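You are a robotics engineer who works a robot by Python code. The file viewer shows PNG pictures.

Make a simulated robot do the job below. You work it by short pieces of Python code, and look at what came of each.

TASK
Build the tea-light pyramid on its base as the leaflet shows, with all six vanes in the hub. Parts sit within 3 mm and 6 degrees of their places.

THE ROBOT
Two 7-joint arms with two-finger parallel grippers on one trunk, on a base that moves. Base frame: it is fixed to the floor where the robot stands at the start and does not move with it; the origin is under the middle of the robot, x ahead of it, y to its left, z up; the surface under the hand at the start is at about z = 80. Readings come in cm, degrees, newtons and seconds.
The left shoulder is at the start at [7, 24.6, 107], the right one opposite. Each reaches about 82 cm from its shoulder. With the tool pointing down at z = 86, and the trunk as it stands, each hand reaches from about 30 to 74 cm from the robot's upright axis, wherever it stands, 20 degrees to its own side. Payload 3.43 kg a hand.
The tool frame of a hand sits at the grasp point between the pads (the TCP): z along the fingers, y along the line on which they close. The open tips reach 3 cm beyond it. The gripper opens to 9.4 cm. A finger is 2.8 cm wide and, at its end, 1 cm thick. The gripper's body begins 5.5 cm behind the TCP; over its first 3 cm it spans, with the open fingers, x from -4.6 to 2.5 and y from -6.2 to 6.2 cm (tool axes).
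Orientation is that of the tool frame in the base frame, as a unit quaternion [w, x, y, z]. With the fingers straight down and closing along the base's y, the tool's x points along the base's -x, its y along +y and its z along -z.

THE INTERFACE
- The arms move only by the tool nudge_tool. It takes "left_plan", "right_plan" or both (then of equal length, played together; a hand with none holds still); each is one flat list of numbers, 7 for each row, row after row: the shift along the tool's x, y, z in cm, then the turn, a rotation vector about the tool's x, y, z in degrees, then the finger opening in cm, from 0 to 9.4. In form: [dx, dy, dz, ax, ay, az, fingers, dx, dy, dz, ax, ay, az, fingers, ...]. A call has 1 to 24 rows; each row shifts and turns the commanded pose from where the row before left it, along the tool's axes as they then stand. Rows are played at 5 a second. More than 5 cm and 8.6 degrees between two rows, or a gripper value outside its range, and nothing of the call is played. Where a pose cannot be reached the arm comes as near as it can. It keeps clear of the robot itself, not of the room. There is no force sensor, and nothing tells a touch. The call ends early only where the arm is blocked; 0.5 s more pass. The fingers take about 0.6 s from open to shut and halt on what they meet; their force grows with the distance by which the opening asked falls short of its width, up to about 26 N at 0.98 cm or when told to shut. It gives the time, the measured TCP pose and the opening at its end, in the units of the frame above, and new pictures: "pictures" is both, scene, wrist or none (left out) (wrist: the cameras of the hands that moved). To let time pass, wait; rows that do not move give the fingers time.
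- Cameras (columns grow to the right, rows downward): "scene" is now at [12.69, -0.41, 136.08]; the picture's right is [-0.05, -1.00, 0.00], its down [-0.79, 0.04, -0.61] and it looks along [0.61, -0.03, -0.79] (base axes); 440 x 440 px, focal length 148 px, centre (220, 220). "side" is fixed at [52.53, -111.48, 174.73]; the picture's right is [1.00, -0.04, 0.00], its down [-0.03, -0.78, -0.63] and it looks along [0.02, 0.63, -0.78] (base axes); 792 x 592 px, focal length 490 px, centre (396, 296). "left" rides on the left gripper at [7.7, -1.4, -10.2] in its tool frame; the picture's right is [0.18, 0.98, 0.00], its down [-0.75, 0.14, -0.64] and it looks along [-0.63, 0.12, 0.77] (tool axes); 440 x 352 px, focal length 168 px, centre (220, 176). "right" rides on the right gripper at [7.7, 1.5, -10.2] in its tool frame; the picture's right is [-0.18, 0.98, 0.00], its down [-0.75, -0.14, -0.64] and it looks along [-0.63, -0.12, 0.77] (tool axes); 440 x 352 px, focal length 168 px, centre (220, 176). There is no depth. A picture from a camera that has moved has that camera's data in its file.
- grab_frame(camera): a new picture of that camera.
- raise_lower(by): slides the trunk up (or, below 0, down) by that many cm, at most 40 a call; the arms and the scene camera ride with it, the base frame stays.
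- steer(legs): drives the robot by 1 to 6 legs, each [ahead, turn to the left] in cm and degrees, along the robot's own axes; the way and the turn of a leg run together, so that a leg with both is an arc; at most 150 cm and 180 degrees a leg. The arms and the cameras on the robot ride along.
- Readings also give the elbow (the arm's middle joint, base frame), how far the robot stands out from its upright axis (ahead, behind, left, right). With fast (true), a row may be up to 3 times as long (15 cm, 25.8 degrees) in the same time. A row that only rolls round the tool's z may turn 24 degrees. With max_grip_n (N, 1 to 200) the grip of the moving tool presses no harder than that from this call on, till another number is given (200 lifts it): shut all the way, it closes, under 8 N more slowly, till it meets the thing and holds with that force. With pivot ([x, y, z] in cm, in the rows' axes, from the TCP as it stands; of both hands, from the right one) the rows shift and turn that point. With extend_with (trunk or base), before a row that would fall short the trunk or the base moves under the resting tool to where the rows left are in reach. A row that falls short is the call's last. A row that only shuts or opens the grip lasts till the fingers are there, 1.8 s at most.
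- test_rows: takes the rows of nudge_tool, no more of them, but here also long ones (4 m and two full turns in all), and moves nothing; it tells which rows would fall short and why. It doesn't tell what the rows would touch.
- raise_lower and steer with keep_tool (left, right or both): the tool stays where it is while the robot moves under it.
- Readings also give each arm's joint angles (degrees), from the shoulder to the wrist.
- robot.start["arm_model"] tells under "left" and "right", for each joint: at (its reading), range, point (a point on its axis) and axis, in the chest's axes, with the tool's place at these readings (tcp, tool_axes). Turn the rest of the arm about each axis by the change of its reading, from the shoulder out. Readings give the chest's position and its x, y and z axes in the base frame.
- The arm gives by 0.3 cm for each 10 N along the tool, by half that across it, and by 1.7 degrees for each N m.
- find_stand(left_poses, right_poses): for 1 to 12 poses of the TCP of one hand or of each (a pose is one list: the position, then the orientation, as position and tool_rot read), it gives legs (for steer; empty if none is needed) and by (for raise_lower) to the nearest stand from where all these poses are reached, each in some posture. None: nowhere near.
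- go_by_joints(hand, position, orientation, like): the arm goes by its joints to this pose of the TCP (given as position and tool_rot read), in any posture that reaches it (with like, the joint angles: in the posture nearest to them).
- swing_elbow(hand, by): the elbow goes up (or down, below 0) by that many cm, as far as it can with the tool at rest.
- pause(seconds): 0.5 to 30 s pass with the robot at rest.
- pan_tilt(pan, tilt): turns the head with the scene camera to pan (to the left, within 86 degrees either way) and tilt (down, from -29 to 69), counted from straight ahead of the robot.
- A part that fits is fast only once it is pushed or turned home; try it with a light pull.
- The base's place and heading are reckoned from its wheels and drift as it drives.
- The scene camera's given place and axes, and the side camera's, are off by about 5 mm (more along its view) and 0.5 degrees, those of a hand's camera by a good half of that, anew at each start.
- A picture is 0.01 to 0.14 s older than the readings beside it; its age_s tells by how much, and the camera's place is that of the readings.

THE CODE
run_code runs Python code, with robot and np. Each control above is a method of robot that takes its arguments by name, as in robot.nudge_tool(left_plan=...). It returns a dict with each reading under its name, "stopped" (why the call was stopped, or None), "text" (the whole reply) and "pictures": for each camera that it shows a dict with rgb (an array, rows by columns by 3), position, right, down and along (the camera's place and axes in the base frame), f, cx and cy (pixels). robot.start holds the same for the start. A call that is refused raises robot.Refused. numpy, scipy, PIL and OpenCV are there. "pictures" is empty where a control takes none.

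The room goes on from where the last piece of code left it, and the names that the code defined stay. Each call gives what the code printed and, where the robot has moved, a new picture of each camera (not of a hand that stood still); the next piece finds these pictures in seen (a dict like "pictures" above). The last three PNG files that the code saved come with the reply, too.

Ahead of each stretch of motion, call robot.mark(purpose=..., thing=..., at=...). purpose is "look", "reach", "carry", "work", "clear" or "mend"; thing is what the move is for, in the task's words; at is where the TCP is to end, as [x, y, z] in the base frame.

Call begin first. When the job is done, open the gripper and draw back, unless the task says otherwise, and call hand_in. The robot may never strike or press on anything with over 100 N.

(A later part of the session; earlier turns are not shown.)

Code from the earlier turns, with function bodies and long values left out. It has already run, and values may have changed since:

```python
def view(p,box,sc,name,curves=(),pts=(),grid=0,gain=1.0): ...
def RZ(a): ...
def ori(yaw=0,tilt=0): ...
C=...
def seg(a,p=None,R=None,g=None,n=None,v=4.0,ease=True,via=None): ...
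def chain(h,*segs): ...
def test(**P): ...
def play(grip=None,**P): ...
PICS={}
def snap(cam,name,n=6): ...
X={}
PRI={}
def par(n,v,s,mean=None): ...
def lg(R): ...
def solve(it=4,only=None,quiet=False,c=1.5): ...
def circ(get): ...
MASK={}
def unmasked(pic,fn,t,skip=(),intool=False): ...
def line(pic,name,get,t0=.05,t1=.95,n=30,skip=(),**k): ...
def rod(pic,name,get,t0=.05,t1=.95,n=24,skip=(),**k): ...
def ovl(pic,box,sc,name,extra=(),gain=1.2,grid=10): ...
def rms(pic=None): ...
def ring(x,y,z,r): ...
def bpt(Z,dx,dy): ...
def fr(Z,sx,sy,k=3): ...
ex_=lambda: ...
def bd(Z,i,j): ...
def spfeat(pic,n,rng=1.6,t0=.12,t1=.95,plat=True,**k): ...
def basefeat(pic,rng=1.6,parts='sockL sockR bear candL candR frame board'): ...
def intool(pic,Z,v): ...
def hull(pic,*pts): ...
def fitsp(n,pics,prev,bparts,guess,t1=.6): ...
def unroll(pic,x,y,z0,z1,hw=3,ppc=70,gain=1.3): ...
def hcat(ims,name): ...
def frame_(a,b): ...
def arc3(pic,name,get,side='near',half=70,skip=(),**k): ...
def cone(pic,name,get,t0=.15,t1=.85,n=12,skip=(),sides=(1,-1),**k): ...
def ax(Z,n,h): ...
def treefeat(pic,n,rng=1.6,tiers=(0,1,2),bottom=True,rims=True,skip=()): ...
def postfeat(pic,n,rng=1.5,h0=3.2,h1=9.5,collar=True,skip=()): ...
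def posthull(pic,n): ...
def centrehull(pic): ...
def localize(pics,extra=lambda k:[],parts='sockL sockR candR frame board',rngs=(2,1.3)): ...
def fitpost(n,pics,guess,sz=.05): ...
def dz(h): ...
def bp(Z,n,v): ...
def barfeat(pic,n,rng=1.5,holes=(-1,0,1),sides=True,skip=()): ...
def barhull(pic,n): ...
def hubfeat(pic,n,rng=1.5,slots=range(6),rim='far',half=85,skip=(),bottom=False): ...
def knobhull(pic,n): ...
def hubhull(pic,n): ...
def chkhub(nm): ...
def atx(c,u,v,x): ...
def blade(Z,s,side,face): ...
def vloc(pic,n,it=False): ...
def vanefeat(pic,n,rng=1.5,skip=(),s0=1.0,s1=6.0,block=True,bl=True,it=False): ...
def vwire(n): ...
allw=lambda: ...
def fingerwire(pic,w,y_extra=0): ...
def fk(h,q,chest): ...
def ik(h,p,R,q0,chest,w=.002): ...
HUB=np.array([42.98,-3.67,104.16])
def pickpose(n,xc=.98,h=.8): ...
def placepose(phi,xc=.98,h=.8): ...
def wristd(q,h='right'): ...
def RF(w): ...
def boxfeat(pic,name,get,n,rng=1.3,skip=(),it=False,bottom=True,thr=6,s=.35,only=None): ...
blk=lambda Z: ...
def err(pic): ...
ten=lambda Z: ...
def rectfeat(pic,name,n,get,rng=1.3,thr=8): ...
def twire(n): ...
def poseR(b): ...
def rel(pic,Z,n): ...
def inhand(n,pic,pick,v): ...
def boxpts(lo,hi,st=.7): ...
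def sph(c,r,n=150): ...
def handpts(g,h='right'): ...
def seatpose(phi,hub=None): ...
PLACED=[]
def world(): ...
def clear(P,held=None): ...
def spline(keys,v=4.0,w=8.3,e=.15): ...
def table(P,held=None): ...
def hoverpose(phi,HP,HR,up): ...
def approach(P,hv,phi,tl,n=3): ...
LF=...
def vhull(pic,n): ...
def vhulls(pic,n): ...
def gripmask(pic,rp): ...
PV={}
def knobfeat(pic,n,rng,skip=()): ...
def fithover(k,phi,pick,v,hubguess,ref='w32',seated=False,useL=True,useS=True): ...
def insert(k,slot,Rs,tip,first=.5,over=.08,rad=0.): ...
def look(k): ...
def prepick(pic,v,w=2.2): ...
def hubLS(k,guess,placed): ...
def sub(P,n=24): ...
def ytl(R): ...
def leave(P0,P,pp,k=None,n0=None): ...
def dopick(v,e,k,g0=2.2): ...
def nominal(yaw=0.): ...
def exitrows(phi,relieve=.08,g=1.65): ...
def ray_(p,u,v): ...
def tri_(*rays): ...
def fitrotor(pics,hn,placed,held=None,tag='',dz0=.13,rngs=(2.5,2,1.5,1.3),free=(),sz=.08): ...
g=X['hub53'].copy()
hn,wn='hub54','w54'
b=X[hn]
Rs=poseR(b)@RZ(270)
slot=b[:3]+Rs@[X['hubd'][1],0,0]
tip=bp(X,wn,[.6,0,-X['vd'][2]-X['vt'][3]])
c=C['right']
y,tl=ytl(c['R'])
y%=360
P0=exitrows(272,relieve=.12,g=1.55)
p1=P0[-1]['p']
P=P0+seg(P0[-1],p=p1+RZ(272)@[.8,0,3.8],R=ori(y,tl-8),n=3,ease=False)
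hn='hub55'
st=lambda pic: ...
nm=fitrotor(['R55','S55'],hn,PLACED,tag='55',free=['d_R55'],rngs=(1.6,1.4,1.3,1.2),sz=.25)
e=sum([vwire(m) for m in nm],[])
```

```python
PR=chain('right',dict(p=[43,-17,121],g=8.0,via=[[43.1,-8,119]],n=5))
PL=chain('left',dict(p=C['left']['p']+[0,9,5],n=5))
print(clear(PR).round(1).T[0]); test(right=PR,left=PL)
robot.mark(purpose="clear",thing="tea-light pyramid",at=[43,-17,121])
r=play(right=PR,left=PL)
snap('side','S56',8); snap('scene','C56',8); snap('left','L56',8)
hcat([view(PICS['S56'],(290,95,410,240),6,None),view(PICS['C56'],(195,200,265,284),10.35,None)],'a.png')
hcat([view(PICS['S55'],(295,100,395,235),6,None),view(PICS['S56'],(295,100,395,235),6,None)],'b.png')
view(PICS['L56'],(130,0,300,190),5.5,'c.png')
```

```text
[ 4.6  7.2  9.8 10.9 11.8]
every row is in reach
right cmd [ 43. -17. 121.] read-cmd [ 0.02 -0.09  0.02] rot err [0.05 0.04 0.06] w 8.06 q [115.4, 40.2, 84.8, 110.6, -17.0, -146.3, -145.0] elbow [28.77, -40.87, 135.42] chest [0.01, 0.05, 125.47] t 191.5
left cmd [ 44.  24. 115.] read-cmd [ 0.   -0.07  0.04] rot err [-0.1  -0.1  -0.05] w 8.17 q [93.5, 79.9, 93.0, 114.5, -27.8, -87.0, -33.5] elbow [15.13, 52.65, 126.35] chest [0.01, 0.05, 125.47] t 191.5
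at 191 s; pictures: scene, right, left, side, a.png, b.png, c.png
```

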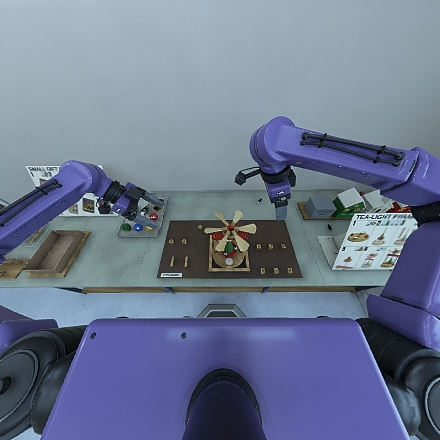

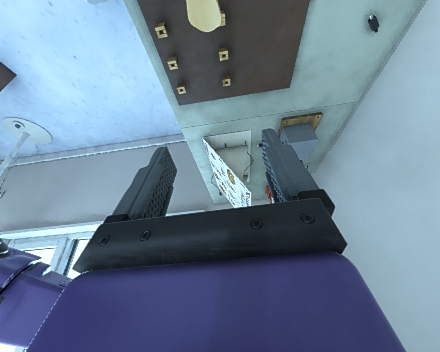

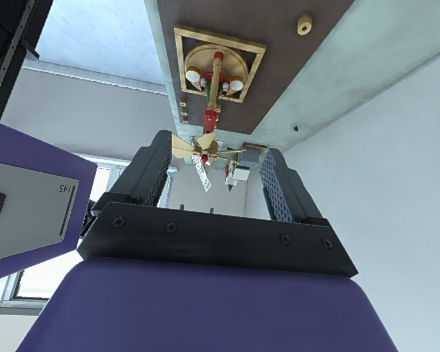

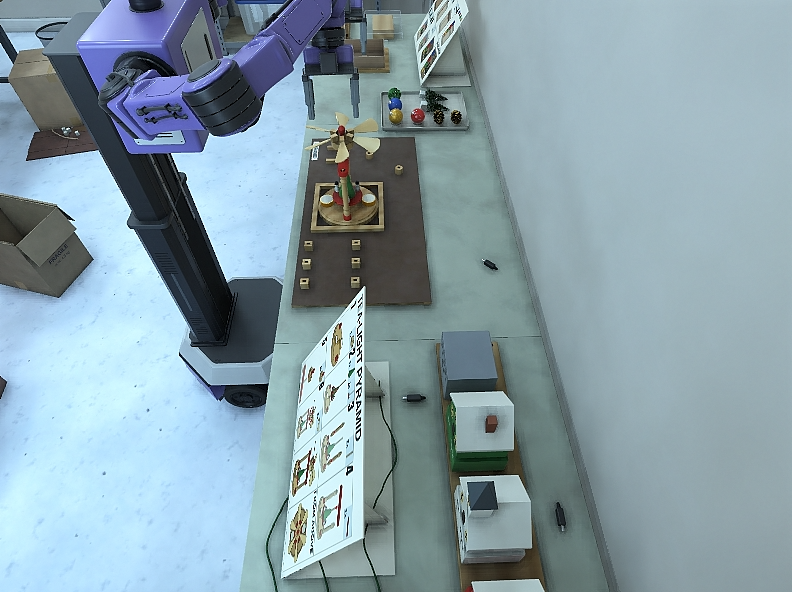

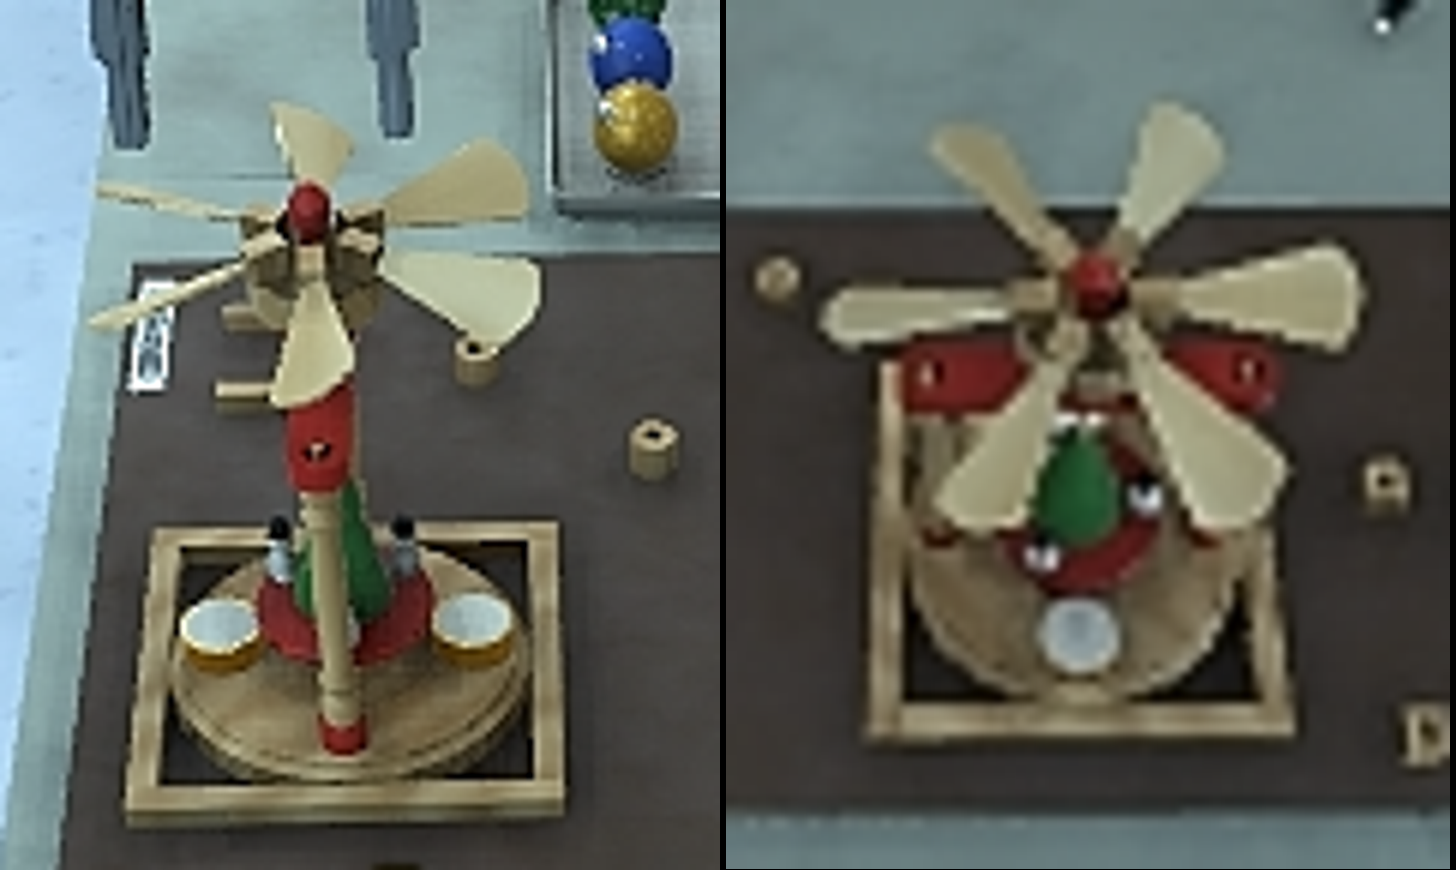

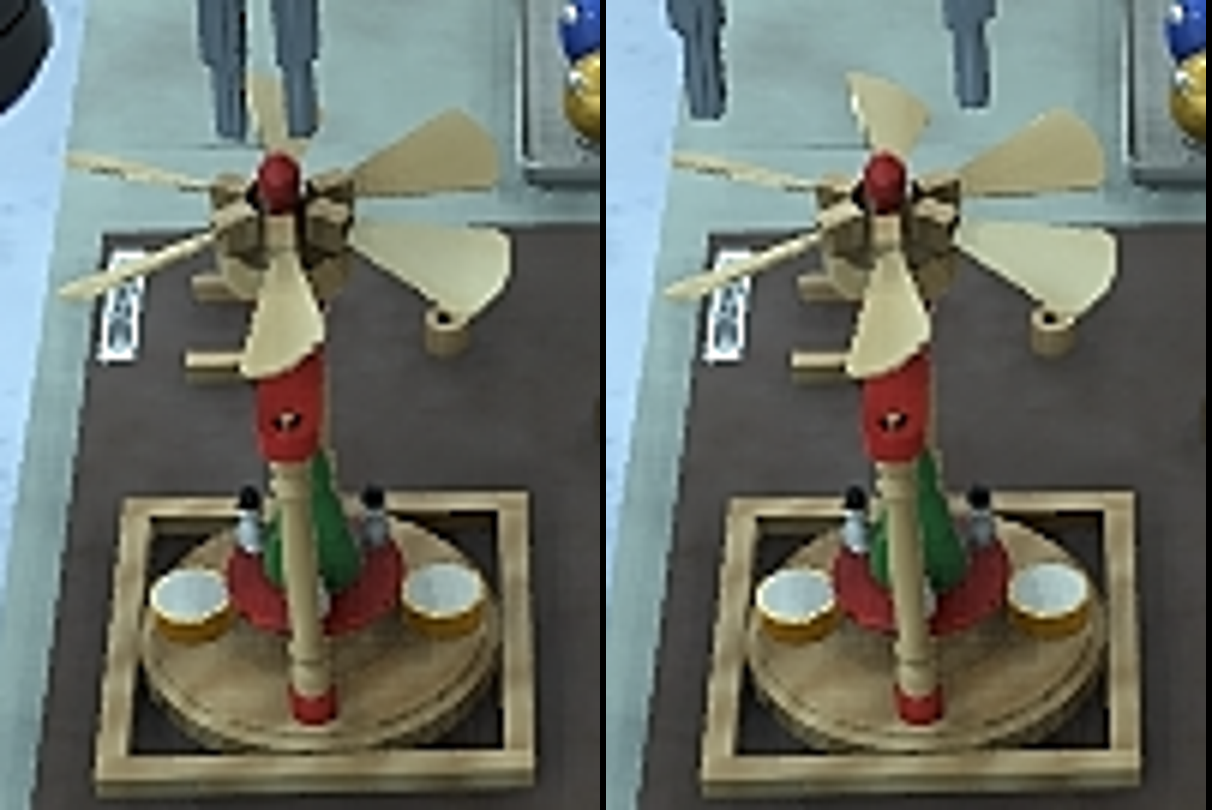

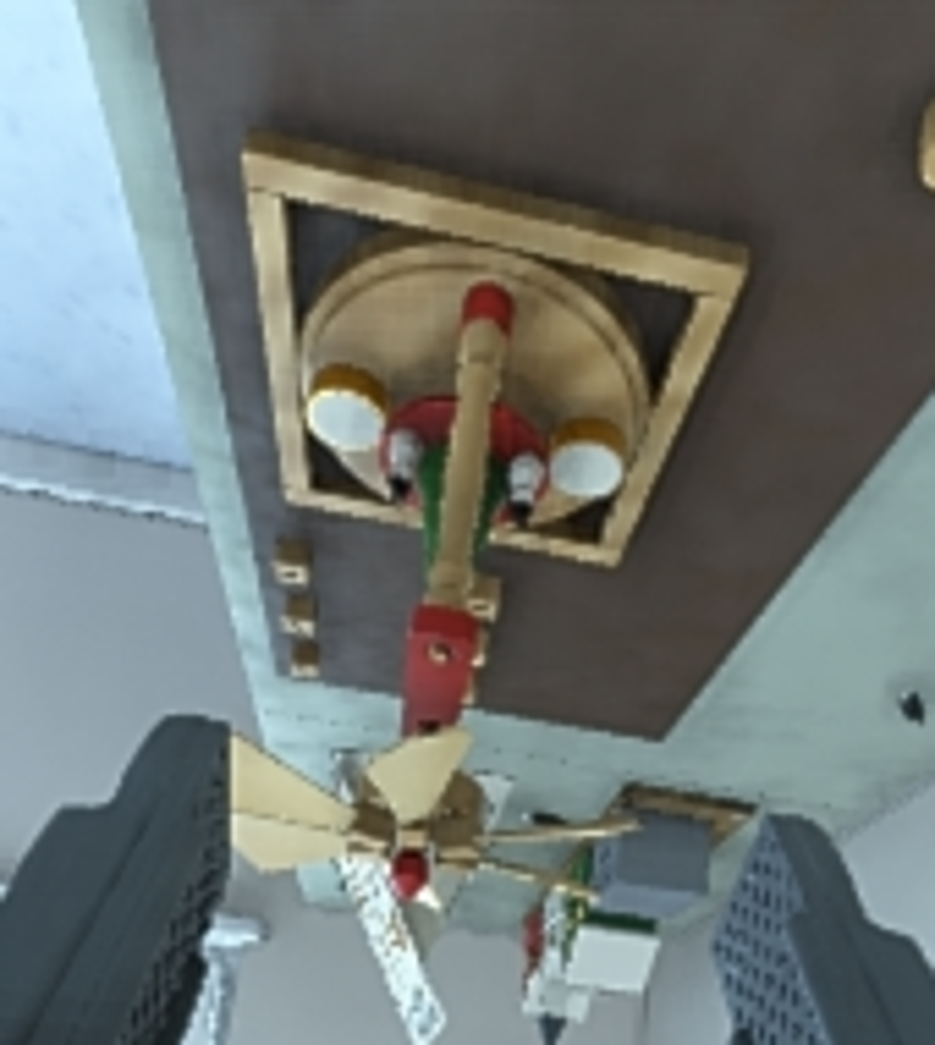

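Request:
hand_in()

```text
Handed in.
```

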